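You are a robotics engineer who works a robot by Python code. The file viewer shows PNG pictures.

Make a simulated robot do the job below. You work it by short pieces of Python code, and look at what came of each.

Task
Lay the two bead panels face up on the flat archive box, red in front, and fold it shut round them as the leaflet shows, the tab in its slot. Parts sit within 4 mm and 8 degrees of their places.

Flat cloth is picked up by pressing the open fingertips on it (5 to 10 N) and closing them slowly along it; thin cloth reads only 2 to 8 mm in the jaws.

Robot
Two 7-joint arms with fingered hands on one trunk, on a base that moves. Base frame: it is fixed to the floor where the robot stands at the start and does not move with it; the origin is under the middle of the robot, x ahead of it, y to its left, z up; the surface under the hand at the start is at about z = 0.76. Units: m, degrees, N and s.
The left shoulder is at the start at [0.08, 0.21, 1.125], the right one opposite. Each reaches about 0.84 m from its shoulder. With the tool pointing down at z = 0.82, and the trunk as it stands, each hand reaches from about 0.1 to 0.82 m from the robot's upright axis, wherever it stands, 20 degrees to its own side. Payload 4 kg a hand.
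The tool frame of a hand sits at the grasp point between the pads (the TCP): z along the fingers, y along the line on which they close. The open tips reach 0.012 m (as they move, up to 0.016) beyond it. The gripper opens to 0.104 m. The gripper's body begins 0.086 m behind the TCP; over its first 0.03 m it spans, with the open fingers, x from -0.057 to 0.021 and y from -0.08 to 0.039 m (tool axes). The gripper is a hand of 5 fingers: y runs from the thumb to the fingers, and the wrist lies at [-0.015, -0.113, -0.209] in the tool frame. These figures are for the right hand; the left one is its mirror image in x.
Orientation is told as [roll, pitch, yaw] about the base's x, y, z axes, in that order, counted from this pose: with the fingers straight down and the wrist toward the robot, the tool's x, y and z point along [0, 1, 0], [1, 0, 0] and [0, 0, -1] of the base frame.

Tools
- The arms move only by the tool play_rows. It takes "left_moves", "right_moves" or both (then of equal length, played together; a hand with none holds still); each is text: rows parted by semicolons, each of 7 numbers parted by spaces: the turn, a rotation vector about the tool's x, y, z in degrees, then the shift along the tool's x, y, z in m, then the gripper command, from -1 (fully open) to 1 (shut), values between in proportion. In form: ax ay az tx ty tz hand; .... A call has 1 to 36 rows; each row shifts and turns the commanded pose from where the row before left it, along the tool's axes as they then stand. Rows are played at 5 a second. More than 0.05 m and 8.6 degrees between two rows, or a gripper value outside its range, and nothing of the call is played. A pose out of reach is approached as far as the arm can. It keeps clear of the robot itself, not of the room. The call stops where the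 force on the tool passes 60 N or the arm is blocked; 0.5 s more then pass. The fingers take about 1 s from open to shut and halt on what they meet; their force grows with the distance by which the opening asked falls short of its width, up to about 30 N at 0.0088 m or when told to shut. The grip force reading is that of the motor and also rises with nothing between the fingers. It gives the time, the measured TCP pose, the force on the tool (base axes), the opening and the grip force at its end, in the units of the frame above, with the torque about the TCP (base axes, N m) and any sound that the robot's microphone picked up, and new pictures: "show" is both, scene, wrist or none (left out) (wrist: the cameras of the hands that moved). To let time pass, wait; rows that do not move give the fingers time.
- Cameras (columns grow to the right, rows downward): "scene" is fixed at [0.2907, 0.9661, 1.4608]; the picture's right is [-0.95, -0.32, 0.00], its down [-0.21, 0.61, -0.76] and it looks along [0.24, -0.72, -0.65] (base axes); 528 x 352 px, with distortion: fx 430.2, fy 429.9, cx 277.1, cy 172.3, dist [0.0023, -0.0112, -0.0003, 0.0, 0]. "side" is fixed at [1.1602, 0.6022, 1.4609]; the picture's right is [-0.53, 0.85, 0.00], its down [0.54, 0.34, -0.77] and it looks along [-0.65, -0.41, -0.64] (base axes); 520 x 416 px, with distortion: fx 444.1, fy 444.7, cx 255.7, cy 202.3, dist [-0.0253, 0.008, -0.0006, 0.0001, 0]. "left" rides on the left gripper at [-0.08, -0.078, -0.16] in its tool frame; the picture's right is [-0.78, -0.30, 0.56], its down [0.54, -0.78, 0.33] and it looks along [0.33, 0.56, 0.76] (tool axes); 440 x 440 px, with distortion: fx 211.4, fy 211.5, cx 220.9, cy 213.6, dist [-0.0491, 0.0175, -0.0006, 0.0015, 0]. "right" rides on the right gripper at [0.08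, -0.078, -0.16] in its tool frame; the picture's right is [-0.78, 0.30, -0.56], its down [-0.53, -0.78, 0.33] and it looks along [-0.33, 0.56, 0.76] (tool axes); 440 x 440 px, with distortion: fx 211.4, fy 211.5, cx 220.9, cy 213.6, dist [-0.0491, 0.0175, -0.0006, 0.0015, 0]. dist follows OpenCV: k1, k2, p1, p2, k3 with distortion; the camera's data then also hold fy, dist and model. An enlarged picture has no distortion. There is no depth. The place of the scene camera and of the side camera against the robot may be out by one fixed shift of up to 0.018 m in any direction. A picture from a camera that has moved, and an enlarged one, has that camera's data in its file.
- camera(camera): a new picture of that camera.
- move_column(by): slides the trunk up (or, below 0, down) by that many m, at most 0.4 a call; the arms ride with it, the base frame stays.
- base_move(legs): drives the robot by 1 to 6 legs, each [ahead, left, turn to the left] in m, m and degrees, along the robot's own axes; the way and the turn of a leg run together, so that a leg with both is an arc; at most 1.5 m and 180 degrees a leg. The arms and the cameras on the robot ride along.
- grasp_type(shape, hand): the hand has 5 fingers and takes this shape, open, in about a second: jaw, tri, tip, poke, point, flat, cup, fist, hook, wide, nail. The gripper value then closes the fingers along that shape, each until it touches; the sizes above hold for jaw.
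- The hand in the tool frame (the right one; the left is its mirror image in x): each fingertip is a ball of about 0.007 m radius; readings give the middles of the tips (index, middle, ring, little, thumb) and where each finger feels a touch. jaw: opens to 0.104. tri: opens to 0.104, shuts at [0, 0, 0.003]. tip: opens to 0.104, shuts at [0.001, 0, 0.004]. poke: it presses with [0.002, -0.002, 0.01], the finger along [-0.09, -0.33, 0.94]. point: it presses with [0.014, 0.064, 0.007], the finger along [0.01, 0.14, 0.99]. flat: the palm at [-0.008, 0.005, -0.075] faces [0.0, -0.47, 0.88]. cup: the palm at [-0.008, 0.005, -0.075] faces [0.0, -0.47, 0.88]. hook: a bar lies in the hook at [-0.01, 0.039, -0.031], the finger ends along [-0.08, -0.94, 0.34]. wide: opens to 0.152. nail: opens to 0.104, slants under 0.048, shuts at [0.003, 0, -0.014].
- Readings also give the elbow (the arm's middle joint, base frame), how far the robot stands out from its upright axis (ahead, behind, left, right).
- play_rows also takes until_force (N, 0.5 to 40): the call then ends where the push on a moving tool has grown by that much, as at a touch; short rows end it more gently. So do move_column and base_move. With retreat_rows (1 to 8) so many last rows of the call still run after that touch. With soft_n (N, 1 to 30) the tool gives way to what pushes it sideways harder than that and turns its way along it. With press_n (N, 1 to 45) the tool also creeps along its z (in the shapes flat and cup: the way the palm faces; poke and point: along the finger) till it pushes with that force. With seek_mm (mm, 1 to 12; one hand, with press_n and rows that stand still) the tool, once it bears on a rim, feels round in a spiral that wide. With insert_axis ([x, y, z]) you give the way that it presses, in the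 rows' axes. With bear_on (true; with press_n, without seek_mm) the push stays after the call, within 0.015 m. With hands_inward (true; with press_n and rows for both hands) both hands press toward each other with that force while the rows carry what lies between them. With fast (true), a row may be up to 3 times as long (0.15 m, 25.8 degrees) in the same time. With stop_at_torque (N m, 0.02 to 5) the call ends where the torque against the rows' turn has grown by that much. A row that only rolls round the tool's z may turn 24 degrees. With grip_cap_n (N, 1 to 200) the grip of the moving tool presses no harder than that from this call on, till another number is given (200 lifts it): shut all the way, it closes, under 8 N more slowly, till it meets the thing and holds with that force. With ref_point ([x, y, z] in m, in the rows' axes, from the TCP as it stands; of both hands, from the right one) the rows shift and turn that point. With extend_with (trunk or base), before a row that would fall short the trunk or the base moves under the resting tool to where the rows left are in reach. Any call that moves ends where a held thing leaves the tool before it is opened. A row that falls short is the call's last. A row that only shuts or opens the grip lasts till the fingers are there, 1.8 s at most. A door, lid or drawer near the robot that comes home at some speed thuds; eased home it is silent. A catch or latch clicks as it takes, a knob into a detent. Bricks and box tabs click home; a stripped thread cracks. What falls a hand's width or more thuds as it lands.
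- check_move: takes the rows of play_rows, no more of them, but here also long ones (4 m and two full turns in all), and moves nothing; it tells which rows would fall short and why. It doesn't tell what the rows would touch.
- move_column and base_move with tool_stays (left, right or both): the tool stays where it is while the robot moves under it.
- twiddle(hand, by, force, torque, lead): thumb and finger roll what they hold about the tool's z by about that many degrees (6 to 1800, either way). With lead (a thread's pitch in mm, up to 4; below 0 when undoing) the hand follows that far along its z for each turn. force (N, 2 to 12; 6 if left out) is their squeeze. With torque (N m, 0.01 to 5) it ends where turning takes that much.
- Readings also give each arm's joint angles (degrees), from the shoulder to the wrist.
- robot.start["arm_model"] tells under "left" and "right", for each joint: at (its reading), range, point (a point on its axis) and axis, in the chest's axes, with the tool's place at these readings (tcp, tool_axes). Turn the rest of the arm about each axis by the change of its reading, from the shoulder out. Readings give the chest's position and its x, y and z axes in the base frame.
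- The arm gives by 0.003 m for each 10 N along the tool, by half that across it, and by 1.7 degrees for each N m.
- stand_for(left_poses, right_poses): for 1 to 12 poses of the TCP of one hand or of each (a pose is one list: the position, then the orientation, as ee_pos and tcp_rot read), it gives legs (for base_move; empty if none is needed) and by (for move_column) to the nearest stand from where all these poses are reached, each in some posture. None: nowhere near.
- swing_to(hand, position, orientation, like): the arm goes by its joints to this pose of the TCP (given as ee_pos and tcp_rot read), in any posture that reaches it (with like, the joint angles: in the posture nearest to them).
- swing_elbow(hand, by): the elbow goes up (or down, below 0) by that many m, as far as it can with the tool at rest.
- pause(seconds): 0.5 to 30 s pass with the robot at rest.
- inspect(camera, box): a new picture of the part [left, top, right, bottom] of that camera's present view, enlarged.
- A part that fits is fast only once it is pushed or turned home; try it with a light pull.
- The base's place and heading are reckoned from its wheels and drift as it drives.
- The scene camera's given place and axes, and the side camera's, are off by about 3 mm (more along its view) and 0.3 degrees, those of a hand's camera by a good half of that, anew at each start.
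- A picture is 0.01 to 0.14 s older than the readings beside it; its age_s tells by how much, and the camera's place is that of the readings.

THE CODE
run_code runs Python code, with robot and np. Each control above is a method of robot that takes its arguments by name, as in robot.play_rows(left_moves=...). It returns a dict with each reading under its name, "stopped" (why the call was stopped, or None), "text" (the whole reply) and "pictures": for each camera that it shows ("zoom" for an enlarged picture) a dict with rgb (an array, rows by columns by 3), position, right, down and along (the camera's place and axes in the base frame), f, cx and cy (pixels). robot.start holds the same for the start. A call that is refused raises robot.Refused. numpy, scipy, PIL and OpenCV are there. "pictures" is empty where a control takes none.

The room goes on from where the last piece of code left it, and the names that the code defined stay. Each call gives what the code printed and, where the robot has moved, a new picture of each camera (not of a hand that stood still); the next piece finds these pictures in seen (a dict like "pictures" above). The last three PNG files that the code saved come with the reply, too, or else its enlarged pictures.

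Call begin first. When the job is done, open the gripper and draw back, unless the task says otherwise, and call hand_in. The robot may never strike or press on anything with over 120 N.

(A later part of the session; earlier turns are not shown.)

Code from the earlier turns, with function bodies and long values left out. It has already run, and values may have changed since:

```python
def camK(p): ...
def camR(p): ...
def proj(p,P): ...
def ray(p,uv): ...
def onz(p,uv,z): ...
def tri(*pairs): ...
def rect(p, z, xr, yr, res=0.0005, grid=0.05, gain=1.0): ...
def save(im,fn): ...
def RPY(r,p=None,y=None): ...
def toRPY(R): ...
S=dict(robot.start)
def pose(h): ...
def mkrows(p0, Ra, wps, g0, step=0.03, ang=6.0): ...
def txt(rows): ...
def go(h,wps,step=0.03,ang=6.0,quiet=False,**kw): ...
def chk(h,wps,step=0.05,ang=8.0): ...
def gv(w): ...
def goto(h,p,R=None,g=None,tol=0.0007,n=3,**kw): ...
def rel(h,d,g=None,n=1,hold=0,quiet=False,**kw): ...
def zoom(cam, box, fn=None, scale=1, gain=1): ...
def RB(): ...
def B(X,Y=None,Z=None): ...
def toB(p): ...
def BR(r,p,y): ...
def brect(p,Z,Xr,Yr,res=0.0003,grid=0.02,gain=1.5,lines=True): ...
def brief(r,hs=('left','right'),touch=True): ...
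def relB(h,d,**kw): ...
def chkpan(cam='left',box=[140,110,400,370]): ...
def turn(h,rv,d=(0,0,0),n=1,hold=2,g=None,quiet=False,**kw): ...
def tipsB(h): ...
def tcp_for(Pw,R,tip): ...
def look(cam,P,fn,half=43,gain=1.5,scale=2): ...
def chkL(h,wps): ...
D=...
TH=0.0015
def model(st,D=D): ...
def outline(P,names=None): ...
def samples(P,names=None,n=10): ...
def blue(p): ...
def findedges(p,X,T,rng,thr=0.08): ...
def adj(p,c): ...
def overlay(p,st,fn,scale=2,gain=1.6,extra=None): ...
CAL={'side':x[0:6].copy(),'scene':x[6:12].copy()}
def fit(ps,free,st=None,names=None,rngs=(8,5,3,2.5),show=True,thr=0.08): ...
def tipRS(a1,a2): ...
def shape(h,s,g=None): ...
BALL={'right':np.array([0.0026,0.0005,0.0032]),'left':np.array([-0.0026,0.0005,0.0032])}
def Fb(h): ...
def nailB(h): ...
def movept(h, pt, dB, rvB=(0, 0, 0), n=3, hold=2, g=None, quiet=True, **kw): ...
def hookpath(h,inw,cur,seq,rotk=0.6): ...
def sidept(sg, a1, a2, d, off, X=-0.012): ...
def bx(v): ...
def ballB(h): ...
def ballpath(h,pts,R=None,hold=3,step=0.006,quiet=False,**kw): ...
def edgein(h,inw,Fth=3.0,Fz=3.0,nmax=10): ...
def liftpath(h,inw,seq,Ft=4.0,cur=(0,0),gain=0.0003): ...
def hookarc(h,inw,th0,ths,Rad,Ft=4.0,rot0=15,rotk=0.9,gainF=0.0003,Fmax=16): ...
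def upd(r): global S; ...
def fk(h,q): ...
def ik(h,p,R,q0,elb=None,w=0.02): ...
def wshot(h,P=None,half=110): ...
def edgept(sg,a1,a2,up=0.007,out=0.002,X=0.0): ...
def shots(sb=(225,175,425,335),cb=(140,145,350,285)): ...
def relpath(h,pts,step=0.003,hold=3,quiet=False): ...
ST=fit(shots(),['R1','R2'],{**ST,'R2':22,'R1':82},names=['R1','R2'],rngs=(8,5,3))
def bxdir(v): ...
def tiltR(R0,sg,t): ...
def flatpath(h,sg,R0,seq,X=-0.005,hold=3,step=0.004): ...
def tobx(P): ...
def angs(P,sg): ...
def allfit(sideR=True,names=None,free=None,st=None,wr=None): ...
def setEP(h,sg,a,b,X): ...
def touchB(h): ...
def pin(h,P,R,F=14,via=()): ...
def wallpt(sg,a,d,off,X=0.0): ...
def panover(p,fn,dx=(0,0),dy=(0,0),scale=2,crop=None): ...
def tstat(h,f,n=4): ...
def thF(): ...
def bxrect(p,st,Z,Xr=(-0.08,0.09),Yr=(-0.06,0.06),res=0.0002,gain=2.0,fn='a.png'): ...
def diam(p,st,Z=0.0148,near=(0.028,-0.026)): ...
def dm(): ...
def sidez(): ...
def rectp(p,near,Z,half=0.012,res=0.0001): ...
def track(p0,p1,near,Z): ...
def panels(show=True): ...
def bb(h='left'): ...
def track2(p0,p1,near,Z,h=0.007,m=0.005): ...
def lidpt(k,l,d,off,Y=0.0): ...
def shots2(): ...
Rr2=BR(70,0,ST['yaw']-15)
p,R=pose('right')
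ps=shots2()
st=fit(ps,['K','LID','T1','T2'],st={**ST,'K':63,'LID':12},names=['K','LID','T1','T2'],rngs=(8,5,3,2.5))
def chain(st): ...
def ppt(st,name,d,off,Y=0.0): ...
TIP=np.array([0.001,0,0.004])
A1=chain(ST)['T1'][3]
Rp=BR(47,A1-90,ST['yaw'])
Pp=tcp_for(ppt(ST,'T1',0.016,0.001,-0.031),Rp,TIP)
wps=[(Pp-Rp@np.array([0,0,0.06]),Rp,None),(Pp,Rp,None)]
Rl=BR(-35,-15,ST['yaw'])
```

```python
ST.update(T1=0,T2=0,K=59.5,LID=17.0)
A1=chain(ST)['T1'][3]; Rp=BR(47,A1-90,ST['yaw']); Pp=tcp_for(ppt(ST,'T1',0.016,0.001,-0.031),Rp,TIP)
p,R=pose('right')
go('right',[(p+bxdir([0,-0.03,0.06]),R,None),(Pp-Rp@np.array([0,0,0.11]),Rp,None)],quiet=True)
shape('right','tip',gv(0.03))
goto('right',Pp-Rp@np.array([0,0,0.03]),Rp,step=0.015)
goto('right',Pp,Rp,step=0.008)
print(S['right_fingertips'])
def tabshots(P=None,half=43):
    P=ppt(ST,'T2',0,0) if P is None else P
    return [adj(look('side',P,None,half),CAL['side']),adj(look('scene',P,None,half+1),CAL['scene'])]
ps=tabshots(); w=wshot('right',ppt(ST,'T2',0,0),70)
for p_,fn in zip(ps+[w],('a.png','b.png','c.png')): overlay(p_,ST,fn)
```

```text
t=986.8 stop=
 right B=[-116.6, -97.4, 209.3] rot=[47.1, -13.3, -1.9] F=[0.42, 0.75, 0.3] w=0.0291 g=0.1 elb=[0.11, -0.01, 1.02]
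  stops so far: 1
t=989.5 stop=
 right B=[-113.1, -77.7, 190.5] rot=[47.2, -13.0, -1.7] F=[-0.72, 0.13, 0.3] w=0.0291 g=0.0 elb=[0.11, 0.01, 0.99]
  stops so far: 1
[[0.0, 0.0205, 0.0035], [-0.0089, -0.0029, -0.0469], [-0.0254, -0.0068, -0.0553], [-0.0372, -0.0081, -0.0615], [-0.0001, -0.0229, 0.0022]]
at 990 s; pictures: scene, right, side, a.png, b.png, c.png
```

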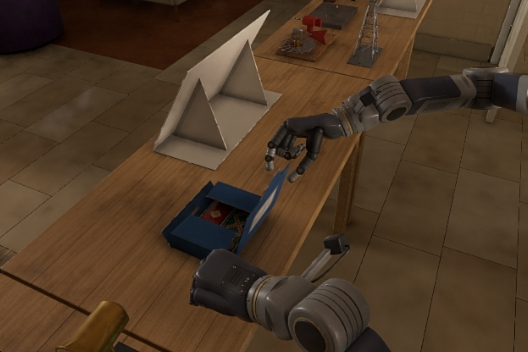

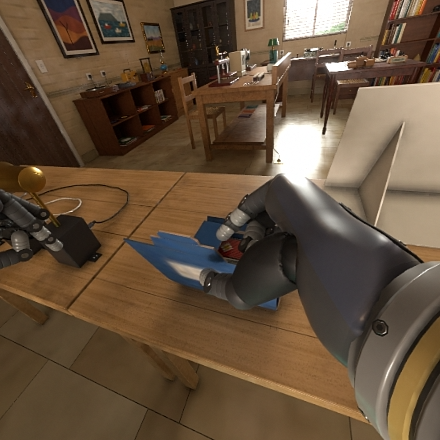

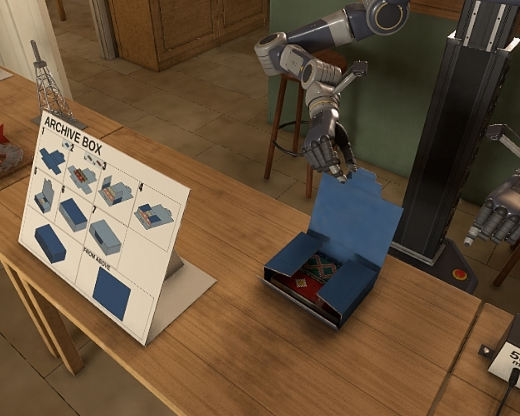

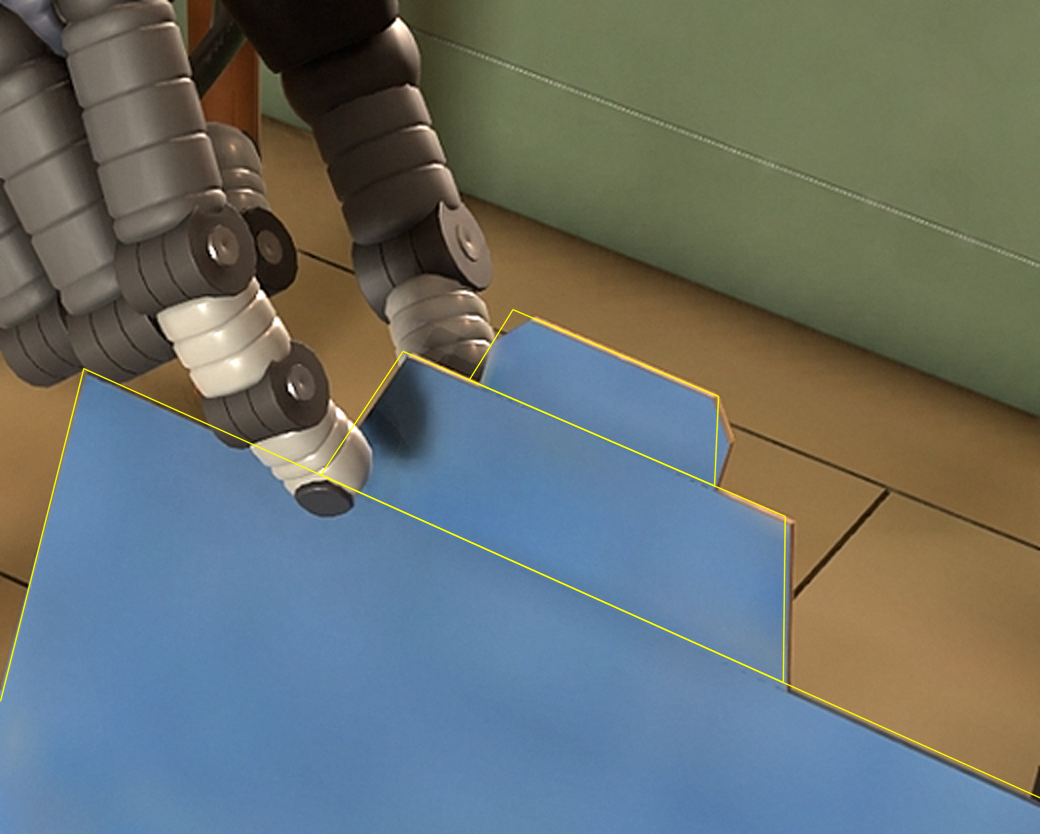

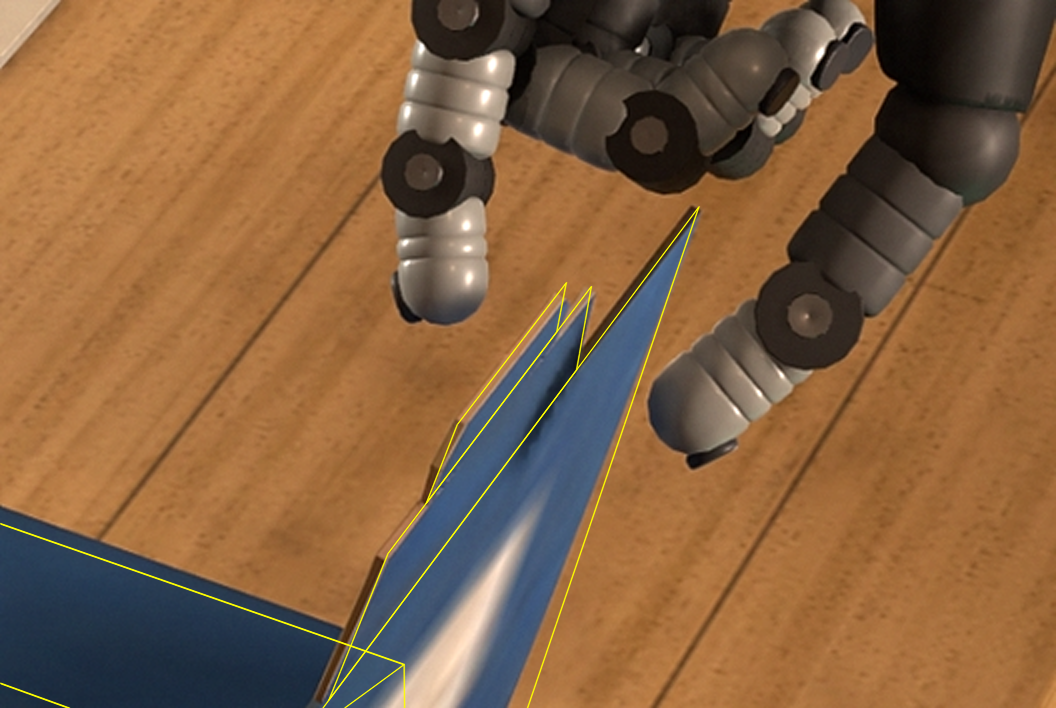

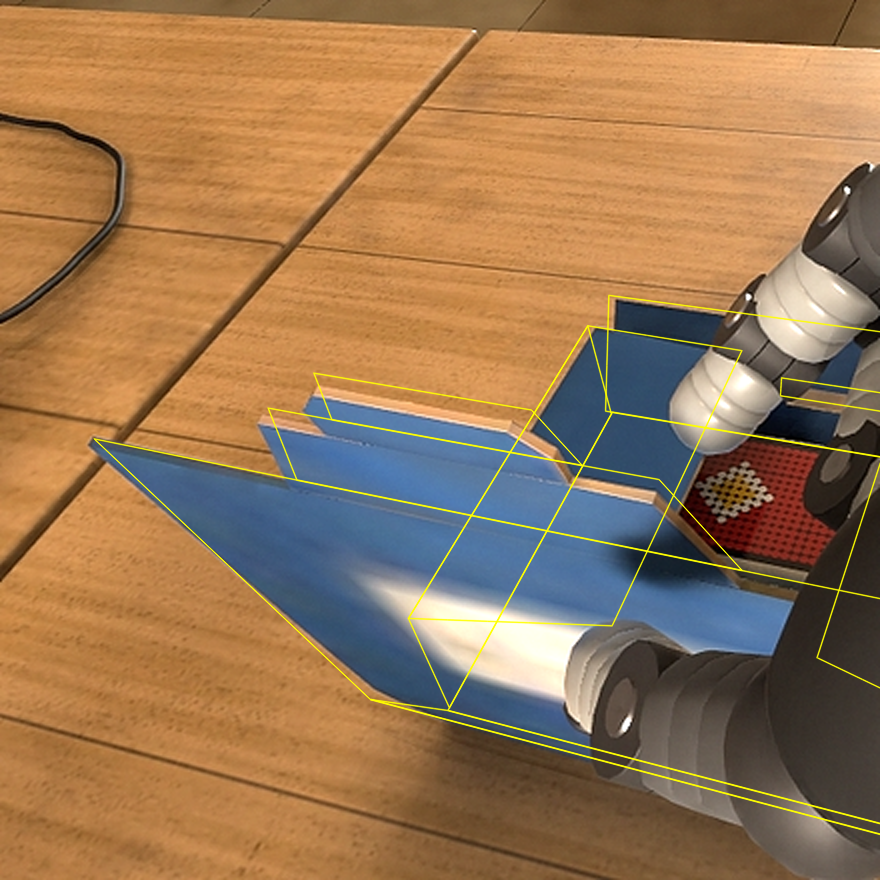

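```python
Xi,e=tri((ps[0],(329/2,459/2)),(ps[1],(443/2,281/2))); 
p,R=pose('right'); Ri=p+R@np.array(S['right_fingertips'][0]); print((tobx(Xi)*1000).round(1),(tobx(Ri)*1000).round(1),e)
o,u,nn,A=chain(ST)['T1']; q=tobx(Xi)-o; print('d %.1f n %.1f Y %.1f'%(q@u*1000,q@nn*1000,q[1]*1000))
OFFR=Xi-Ri; print(RB().T@OFFR)
```

```text
[-102.3  -31.8  191.8] [-106.3  -34.8  192.8] [2.5560473885228163e-05, 2.5560473885265748e-05]
d 13.9 n 22.2 Y -31.8
[ 0.00414081  0.00291833 -0.00098871]
at 990 s; pictures: none, as the robot has not moved
```

```python
p,R=pose('right')
goto('right',p+bxdir(u*0.002+[0,0.0008,0]),Rp,n=1)
r=rel('right',[0,0,0],g=gv(0.010),hold=2,quiet=True,grip_cap_n=26)
r=rel('right',[0,0,0],g=1,hold=5,grip_cap_n=26)
print(S['right_fingertips'],S.get('right_touch'))
ps=tabshots(); st=fit(ps,['K','LID','T1','T2'],names=['LID','T1','T2','K'],rngs=(12,8,5,3))
```

```text
t=990.6 stop=
 right B=[-112.2, -76.3, 193.0] rot=[46.9, -13.6, -1.8] F=[-0.15, -0.52, 0.1] w=0.0291 g=0.0 elb=[0.12, 0.01, 1.0]
  stops so far: 1
t=994.1 stop=
 right B=[-112.9, -77.2, 192.8] rot=[46.9, -13.5, -1.8] F=[-0.0, 0.1, -0.03] w=0.0040 g=25.5 elb=[0.12, 0.01, 1.0]
   touch(B) [[-111.6, -73.9, 192.5], None, None, None, [-113.9, -76.9, 191.3]]
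  stops so far: 1
[[0.0025, 0.0048, 0.0019], [-0.0075, -0.0015, -0.0577], [-0.0247, -0.0045, -0.0649], [-0.0369, -0.0053, -0.071], [-0.0001, -0.0053, 0.0011]] [[0.0019, 0.0011, 0.0028], None, None, None, [-0.0007, -0.0013, 0.0011]]
{'x': 14.9, 'y': -44.3, 'z': 0.0, 'yaw': -1.7, 'R1': 89.7, 'R2': 78.3, 'L1': 88.1, 'L2': 85.8, 'F': 63.0, 'K': 55.9, 'LID': 21.6, 'T1': -1.1, 'T2': -2.7} med 0.24
at 994 s; pictures: scene, right, side, a.png, b.png
```

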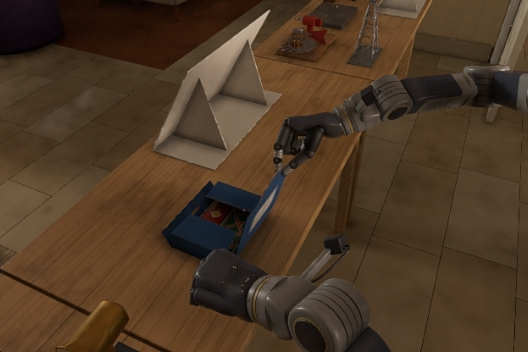

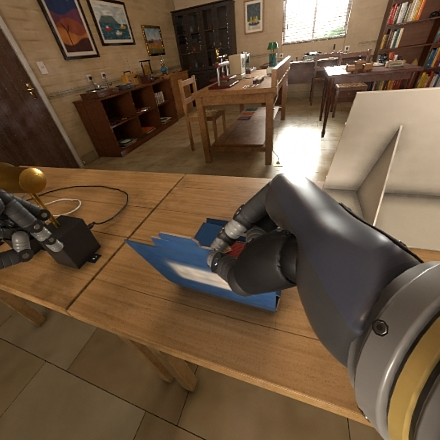

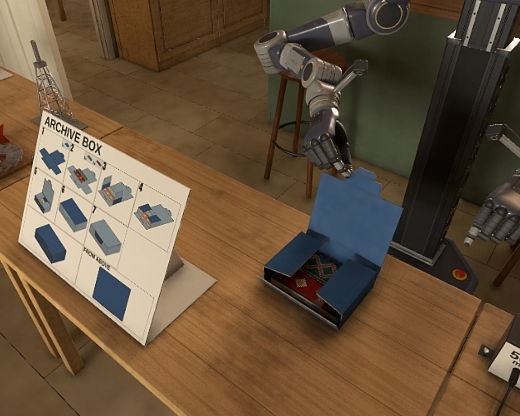

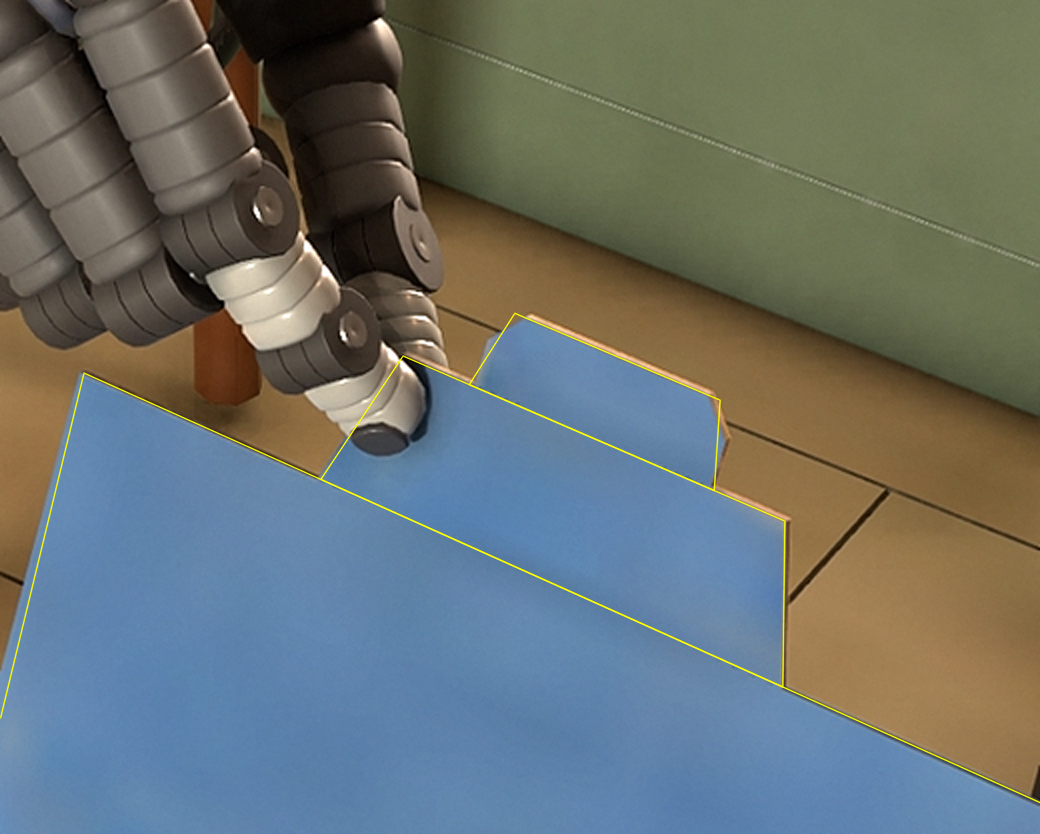

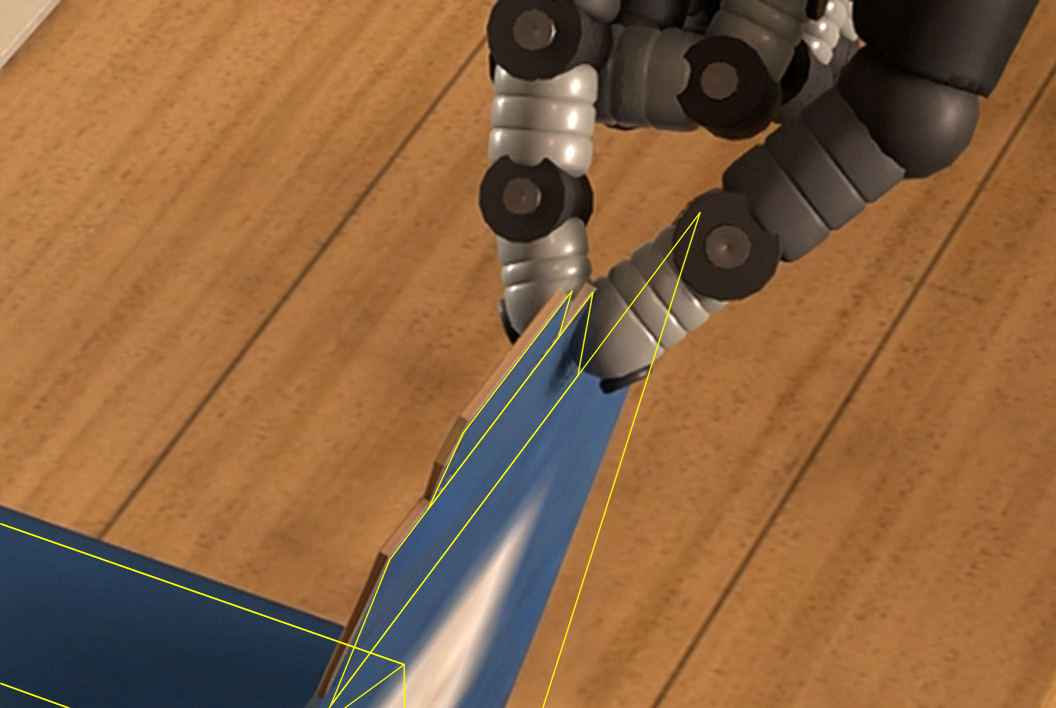

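```python
ST.update(K=59.3,LID=17.6,T1=0,T2=0)
Rl=BR(-35,-33,ST['yaw'])
Pl=ppt(ST,'T2',0.009,0.020,0.002)
p,R=pose('left')
ballpath('left',[B(-0.15,0.12,0.21),Pl+bxdir([-0.02,0.03,0.02]),Pl],Rl,step=0.02,hold=4)
ps=tabshots()
p,R=pose('left'); Pb=p+R@BALL['left']
for p_,fn in zip(ps,('a.png','b.png')): overlay(p_,ST,fn); print(proj(p_,Pb)*2)
w=wshot('left',ppt(ST,'T2',0,0),60); overlay(w,ST,'c.png')
```

```text
t=998.4 stop=
 left B=[-133.3, -35.6, 201.4] rot=[-34.6, -32.6, -1.8] F=[0.13, -0.09, 0.01] w=0.0001 g=0.0 elb=[0.15, 0.76, 0.85]
  stops so far: 1
   ball [-133.   -37.8  200.7]
[657.05779213 360.52727945]
[617.98822779 452.2602778 ]
at 998 s; pictures: scene, left, side, a.png, b.png, c.png
```

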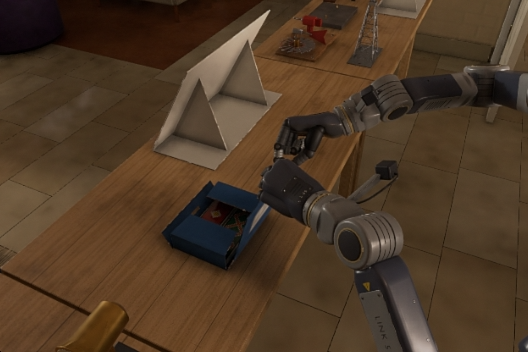

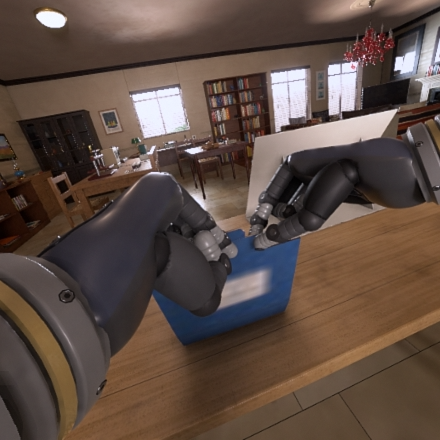

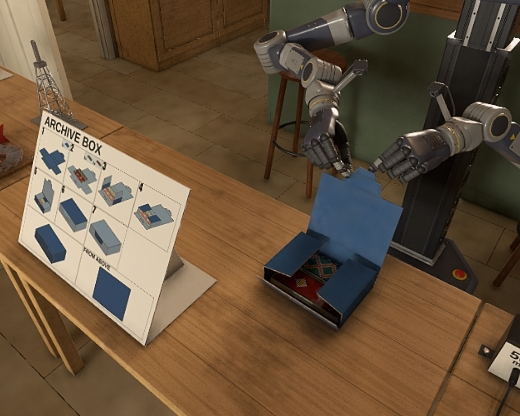

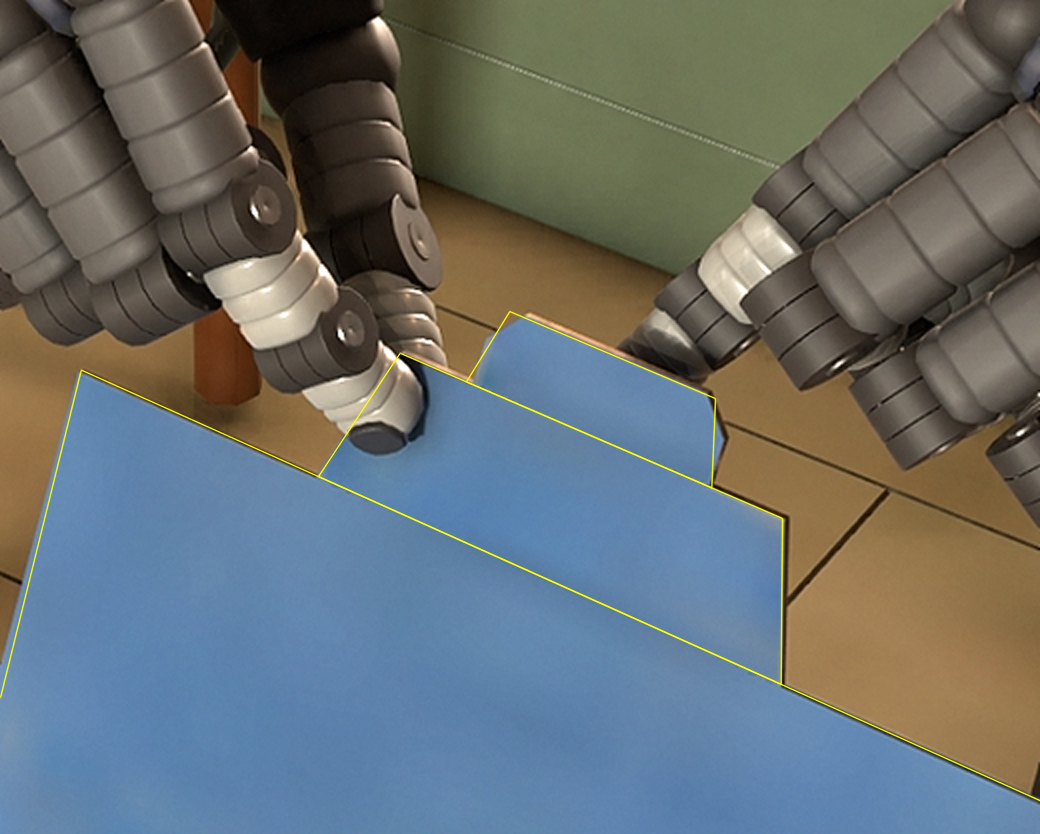

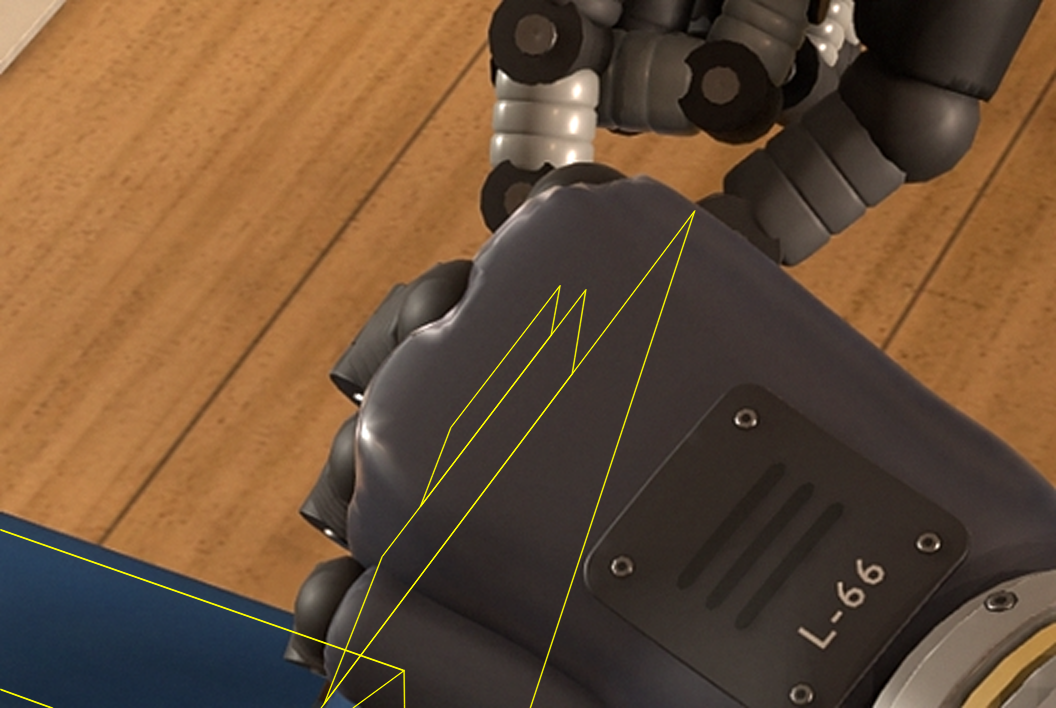

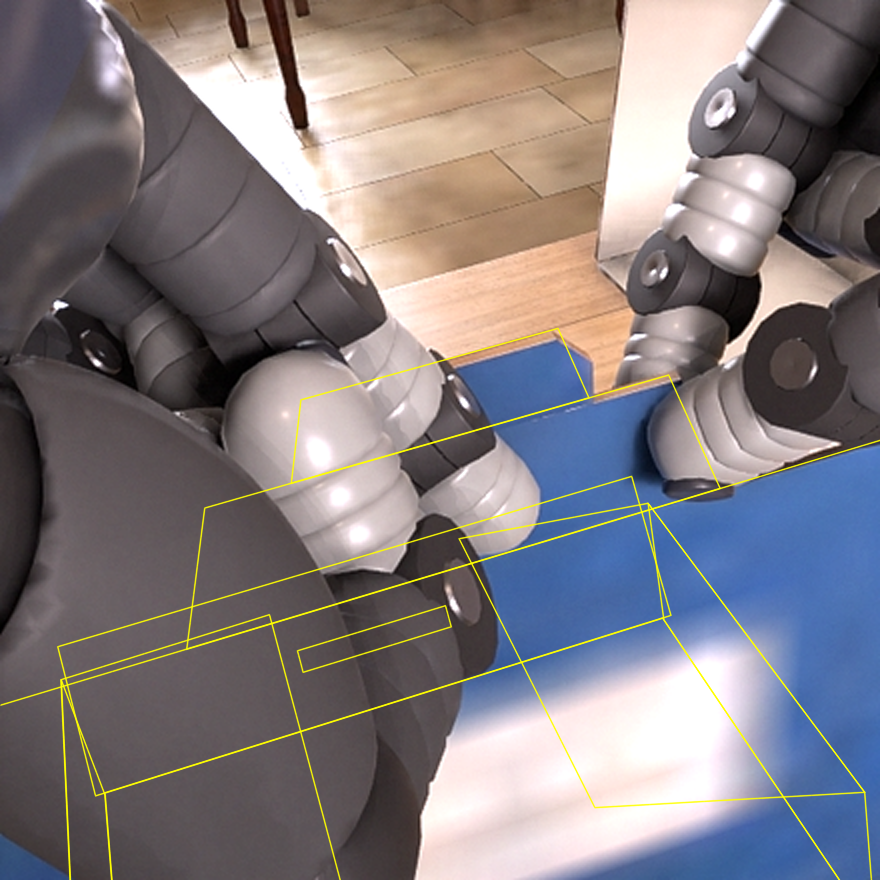

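```python
OFFL=RB()@np.array([0.0035,0.001,-0.001])
def t2pt(t,d=0.009,off=0.009,st=None): return ppt({**(st or ST),'T2':t},'T2',d,off,0.003)-OFFL
ballpath('left',[t2pt(0,off=0.012)],Rl,step=0.003)
ballpath('left',[t2pt(t) for t in (0,15,30,45,60)],Rl,step=0.002)
print(Fb('right').round(2),S['right_width'])
ps=tabshots(); w=wshot('right',ppt(ST,'T2',0,0),55)
st=fit([ps[0]],['LID','T1','T2'],st={**ST,'T2':50},names=['LID','T1','T2'],rngs=(12,8,5,3)); overlay(w,st,'b.png')
```

```text
t=999.7 stop=
 left B=[-129.6, -34.2, 205.6] rot=[-34.9, -33.4, -1.7] F=[0.03, -0.13, 0.21] w=0.0001 g=0.1 elb=[0.15, 0.76, 0.86]
  stops so far: 1
   ball [-129.2  -36.4  204.9]
t=1003.0 stop=
 left B=[-113.4, -33.8, 213.1] rot=[-35.2, -32.7, -2.2] F=[-2.81, -0.0, -0.09] w=0.0001 g=0.1 elb=[0.17, 0.77, 0.87]
   touch(B) [[-105.9, -36.8, 207.6], None, None, None, None]
  stops so far: 1
   ball [-113.1  -36.   212.4]
[ 2.9   0.36 -0.01] 0.0035
{'x': 14.9, 'y': -44.3, 'z': 0.0, 'yaw': -1.7, 'R1': 89.7, 'R2': 78.3, 'L1': 88.1, 'L2': 85.8, 'F': 63.0, 'K': 59.3, 'LID': 18.4, 'T1': 2.8, 'T2': 42.8} med 0.74
at 1003 s; pictures: scene, left, side, a.png, b.png
```

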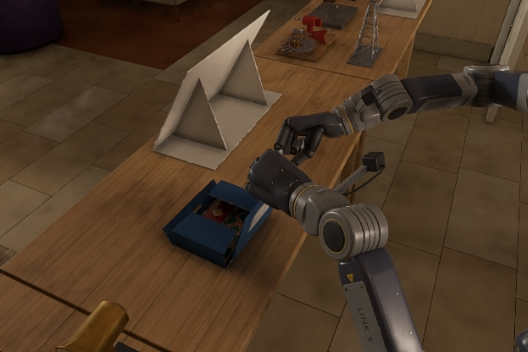

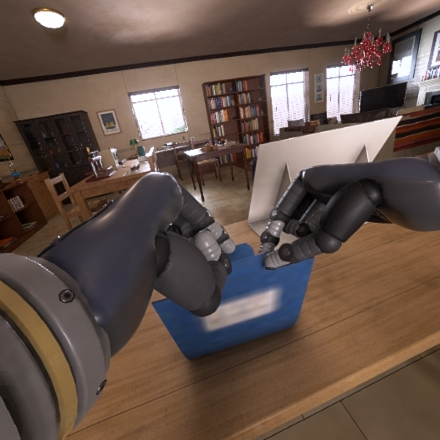

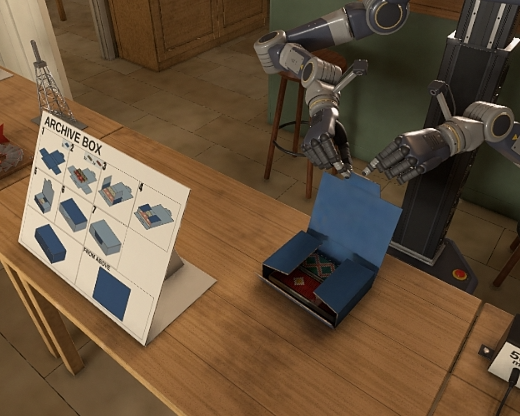

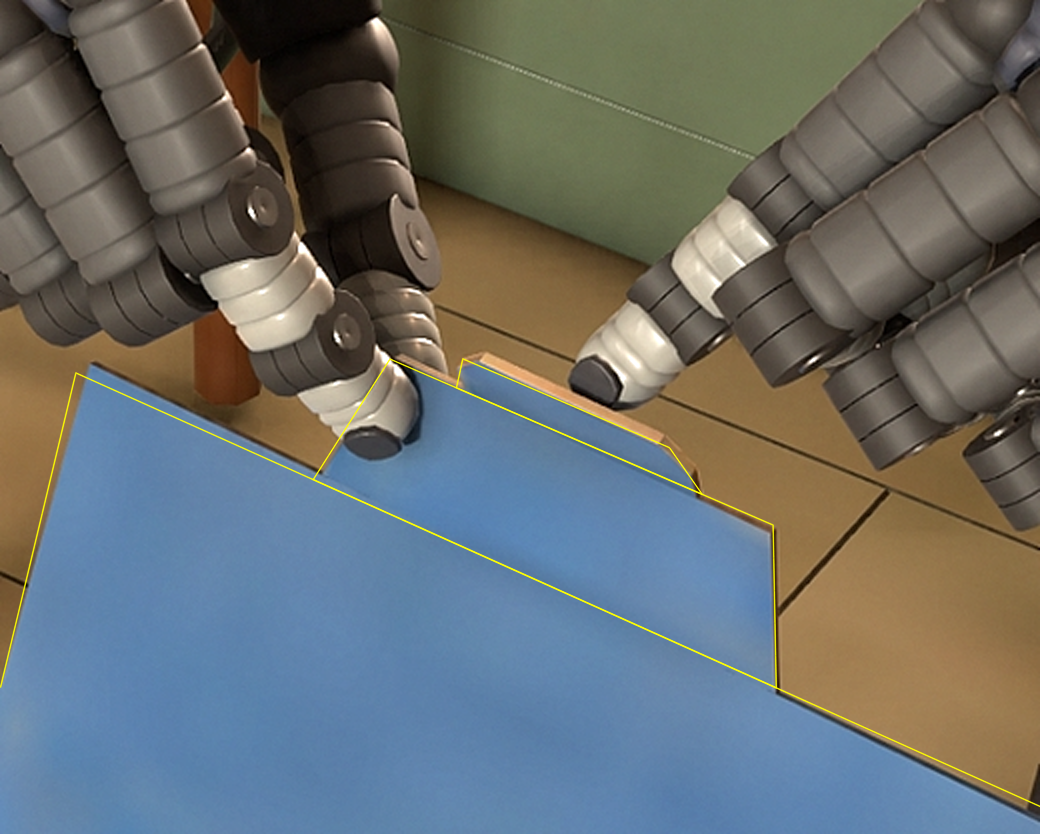

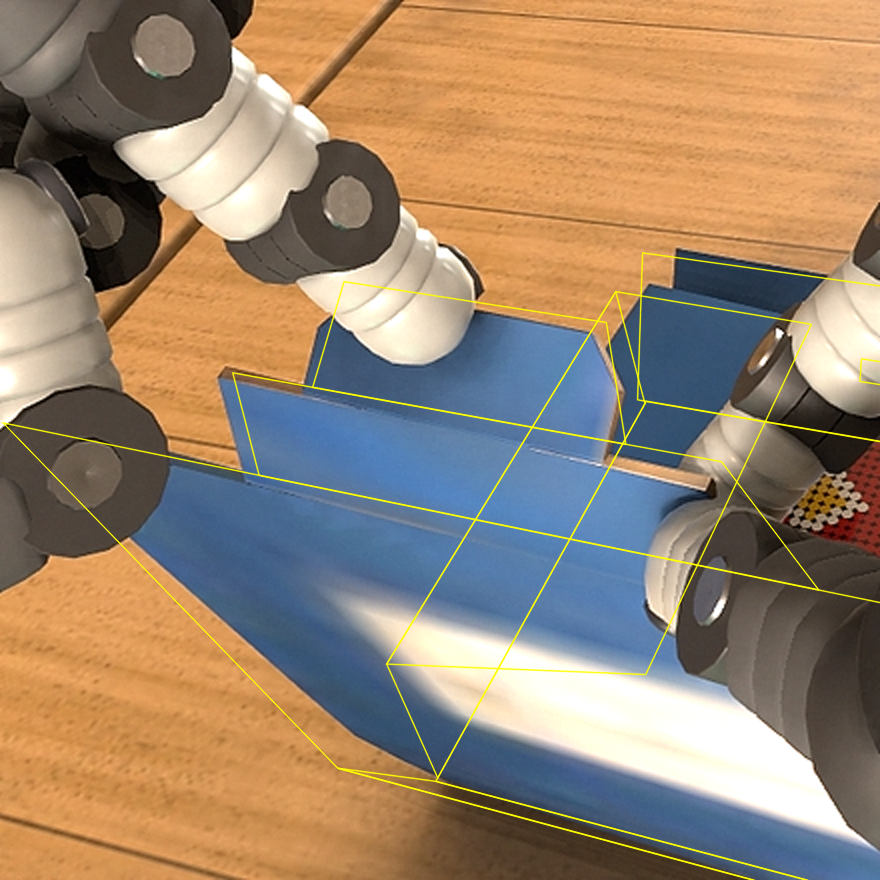

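```python
def refit(st=None,free=('x','y','yaw','K','LID','T1','T2'),rngs=(10,8,5,3),show=True,extra=()):
    ps=shots(sb=(250,150,440,340),cb=(150,140,330,275))
    s=fit(ps,['x','y','yaw'],st=st or ST,names=['R1','R2','F','L1','L2'],rngs=rngs,show=False)
    s=fit(ps+list(extra),list(free),st=s,names=['K','LID','T1','T2','R1','R2','F','L1','L2'],rngs=rngs,show=show); ST.update(s); return ps
ps=refit({**ST,'yaw':-5,'T2':43,'T1':4})
o,u,nn,A=chain(ST)['T2']; q=tobx(pose('left')[0]+pose('left')[1]@BALL['left']+OFFL)-o; print('ball d %.1f off %.1f Y %.1f'%(q@u*1000,-q@nn*1000,q[1]*1000))
```

```text
{'x': 14.2, 'y': -48.5, 'z': 0.0, 'yaw': -4.1, 'R1': 89.7, 'R2': 78.3, 'L1': 88.1, 'L2': 85.8, 'F': 63.0, 'K': 59.3, 'LID': 17.6, 'T1': 4, 'T2': 43} med 0.69
{'x': 14.3, 'y': -48.6, 'z': 0.0, 'yaw': -4.1, 'R1': 89.7, 'R2': 78.3, 'L1': 88.1, 'L2': 85.8, 'F': 63.0, 'K': 65.3, 'LID': 10.4, 'T1': 9.9, 'T2': 58.8} med 0.59
ball d 3.0 off 10.8 Y 2.8
at 1003 s; pictures: a.png, b.png
```

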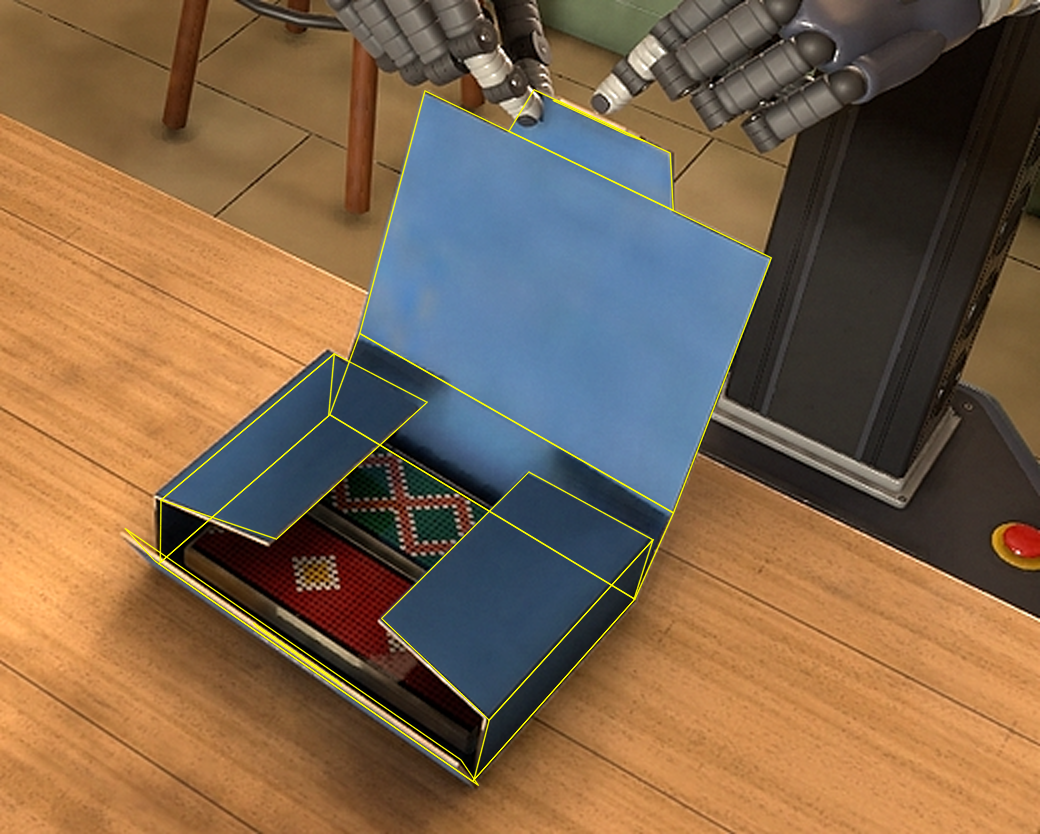

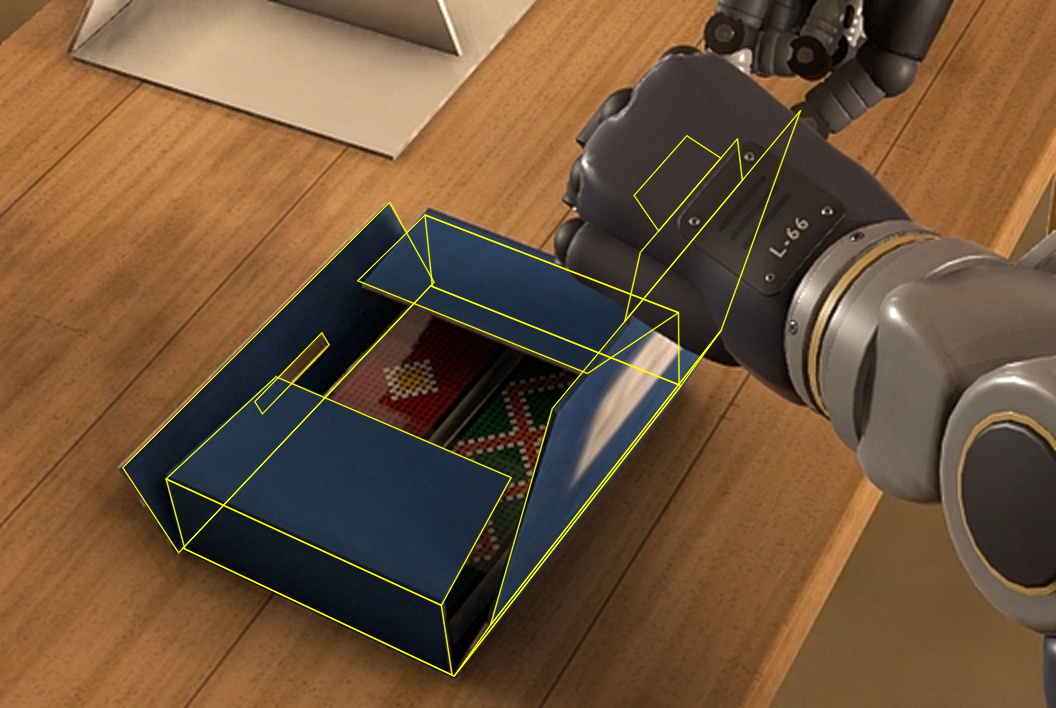

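```python
ST.update(K=64,LID=12,T1=6,T2=39)
o,u,nn,A=chain(ST)['T2']; q=tobx(pose('left')[0]+pose('left')[1]@BALL['left']+OFFL)-o; print('ball d %.1f off %.1f Y %.1f'%(q@u*1000,-q@nn*1000,q[1]*1000))
ps=tabshots()
st=fit([ps[0]],['K','LID','T1'],names=['LID','T1','K'],rngs=(8,5,3)); 
o,u,nn,A=chain(st)['T2']; q=tobx(pose('left')[0]+pose('left')[1]@BALL['left']+OFFL)-o; print('ball d %.1f off %.1f Y %.1f'%(q@u*1000,-q@nn*1000,q[1]*1000), o*1000, tobx(ppt(ST,'T2',0,0))*1000)
print(proj(ps[0],pose('left')[0]+pose('left')[1]@np.array(S['left_fingertips'][0])+OFFL)*2)
```

```text
ball d 8.4 off 7.3 Y 2.8
{'x': 14.3, 'y': -48.6, 'z': 0.0, 'yaw': -4.1, 'R1': 89.7, 'R2': 78.3, 'L1': 88.1, 'L2': 85.8, 'F': 63.0, 'K': 58.6, 'LID': 18.8, 'T1': 6.3, 'T2': 39} med 0.38
ball d 9.4 off 8.1 Y 2.8 [-122.29991198    0.          198.99365376] [-1.22159304e+02  5.19769439e-15  2.00317472e+02]
[639.51143817 383.68585129]
at 1003 s; pictures: a.png
```

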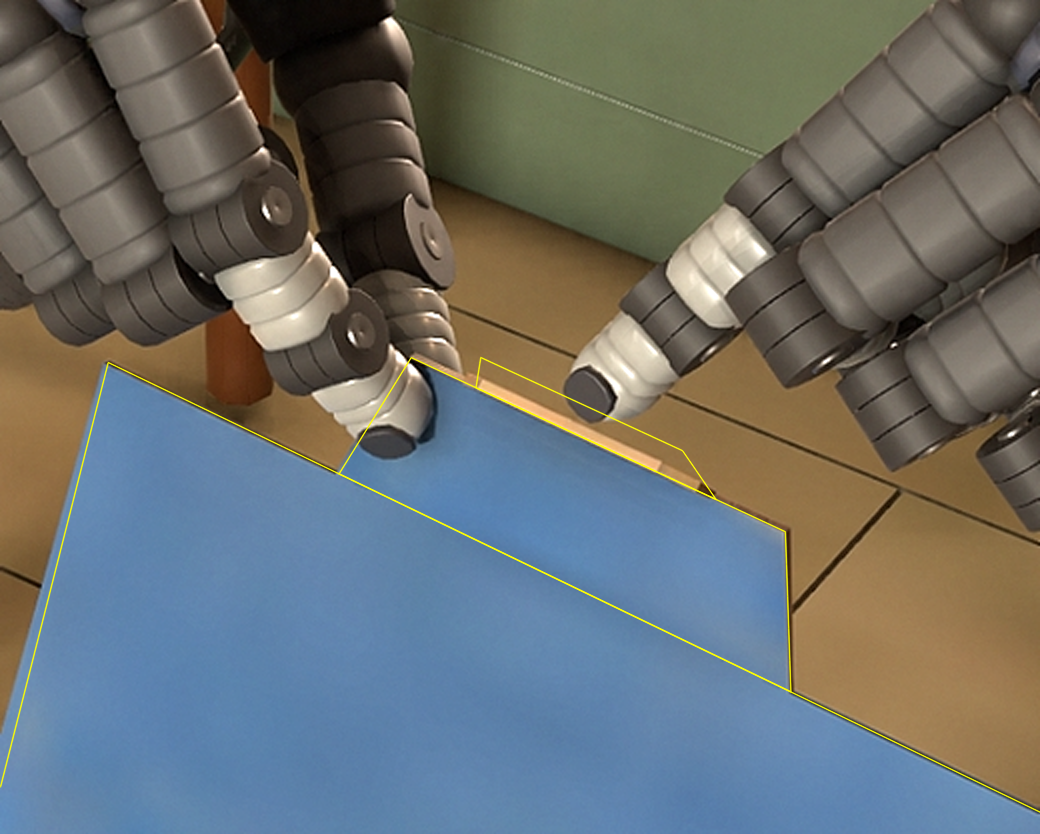

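```python
upd(robot.pause(seconds=0.6)); brief(S)
def tabstate(st=None,free=('K','LID','T1'),show=True):
    ps=tabshots(); s=fit([ps[0]],list(free),st=st,names=['LID','T1','K']+(['T2'] if 'T2' in free else []),rngs=(8,5,3),show=show); ST.update(s)
    p,R=pose('left'); Pb=p+R@np.array(S['left_fingertips'][0])+OFFL
    o,u,nn,A=chain(ST)['T2']; q=tobx(Pb)-o; print('ball d %.1f off %.1f Y %.1f'%(q@u*1000,-q@nn*1000,q[1]*1000),'cum',round(A,1),proj(ps[0],Pb)*2,Fb('left').round(2))
    return ps
ps=tabstate({**ST,'T2':58.5})
w=wshot('right',ppt(ST,'T2',0,0),55); w['position']=np.array(w['position'])+OFFR; overlay(w,ST,'b.png')
```

```text
t=1004.0 stop=
 left B=[-113.8, -34.6, 214.1] rot=[-35.0, -32.9, -2.0] F=[-0.2, 0.16, 1.13] w=0.0001 g=0.0 elb=[0.17, 0.77, 0.87]
   touch(B) [[-102.3, -37.9, 209.2], None, None, None, None]
 right B=[-113.8, -77.5, 191.7] rot=[46.9, -13.5, -1.8] F=[0.61, 0.15, 0.36] w=0.0035 g=26.3 elb=[0.12, 0.0, 1.0]
   touch(B) [[-112.1, -73.9, 191.8], None, None, None, [-114.6, -76.2, 191.9]]
  stops so far: 1
{'x': 14.3, 'y': -48.6, 'z': 0.0, 'yaw': -4.1, 'R1': 89.7, 'R2': 78.3, 'L1': 88.1, 'L2': 85.8, 'F': 63.0, 'K': 58.5, 'LID': 18.7, 'T1': 5.3, 'T2': 58.5} med 0.43
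ball d 12.7 off 8.5 Y 2.3 cum 141.0 [608.11211672 384.10223749] [-0.2   0.16  1.13]
at 1004 s; pictures: scene, side, a.png, b.png
```

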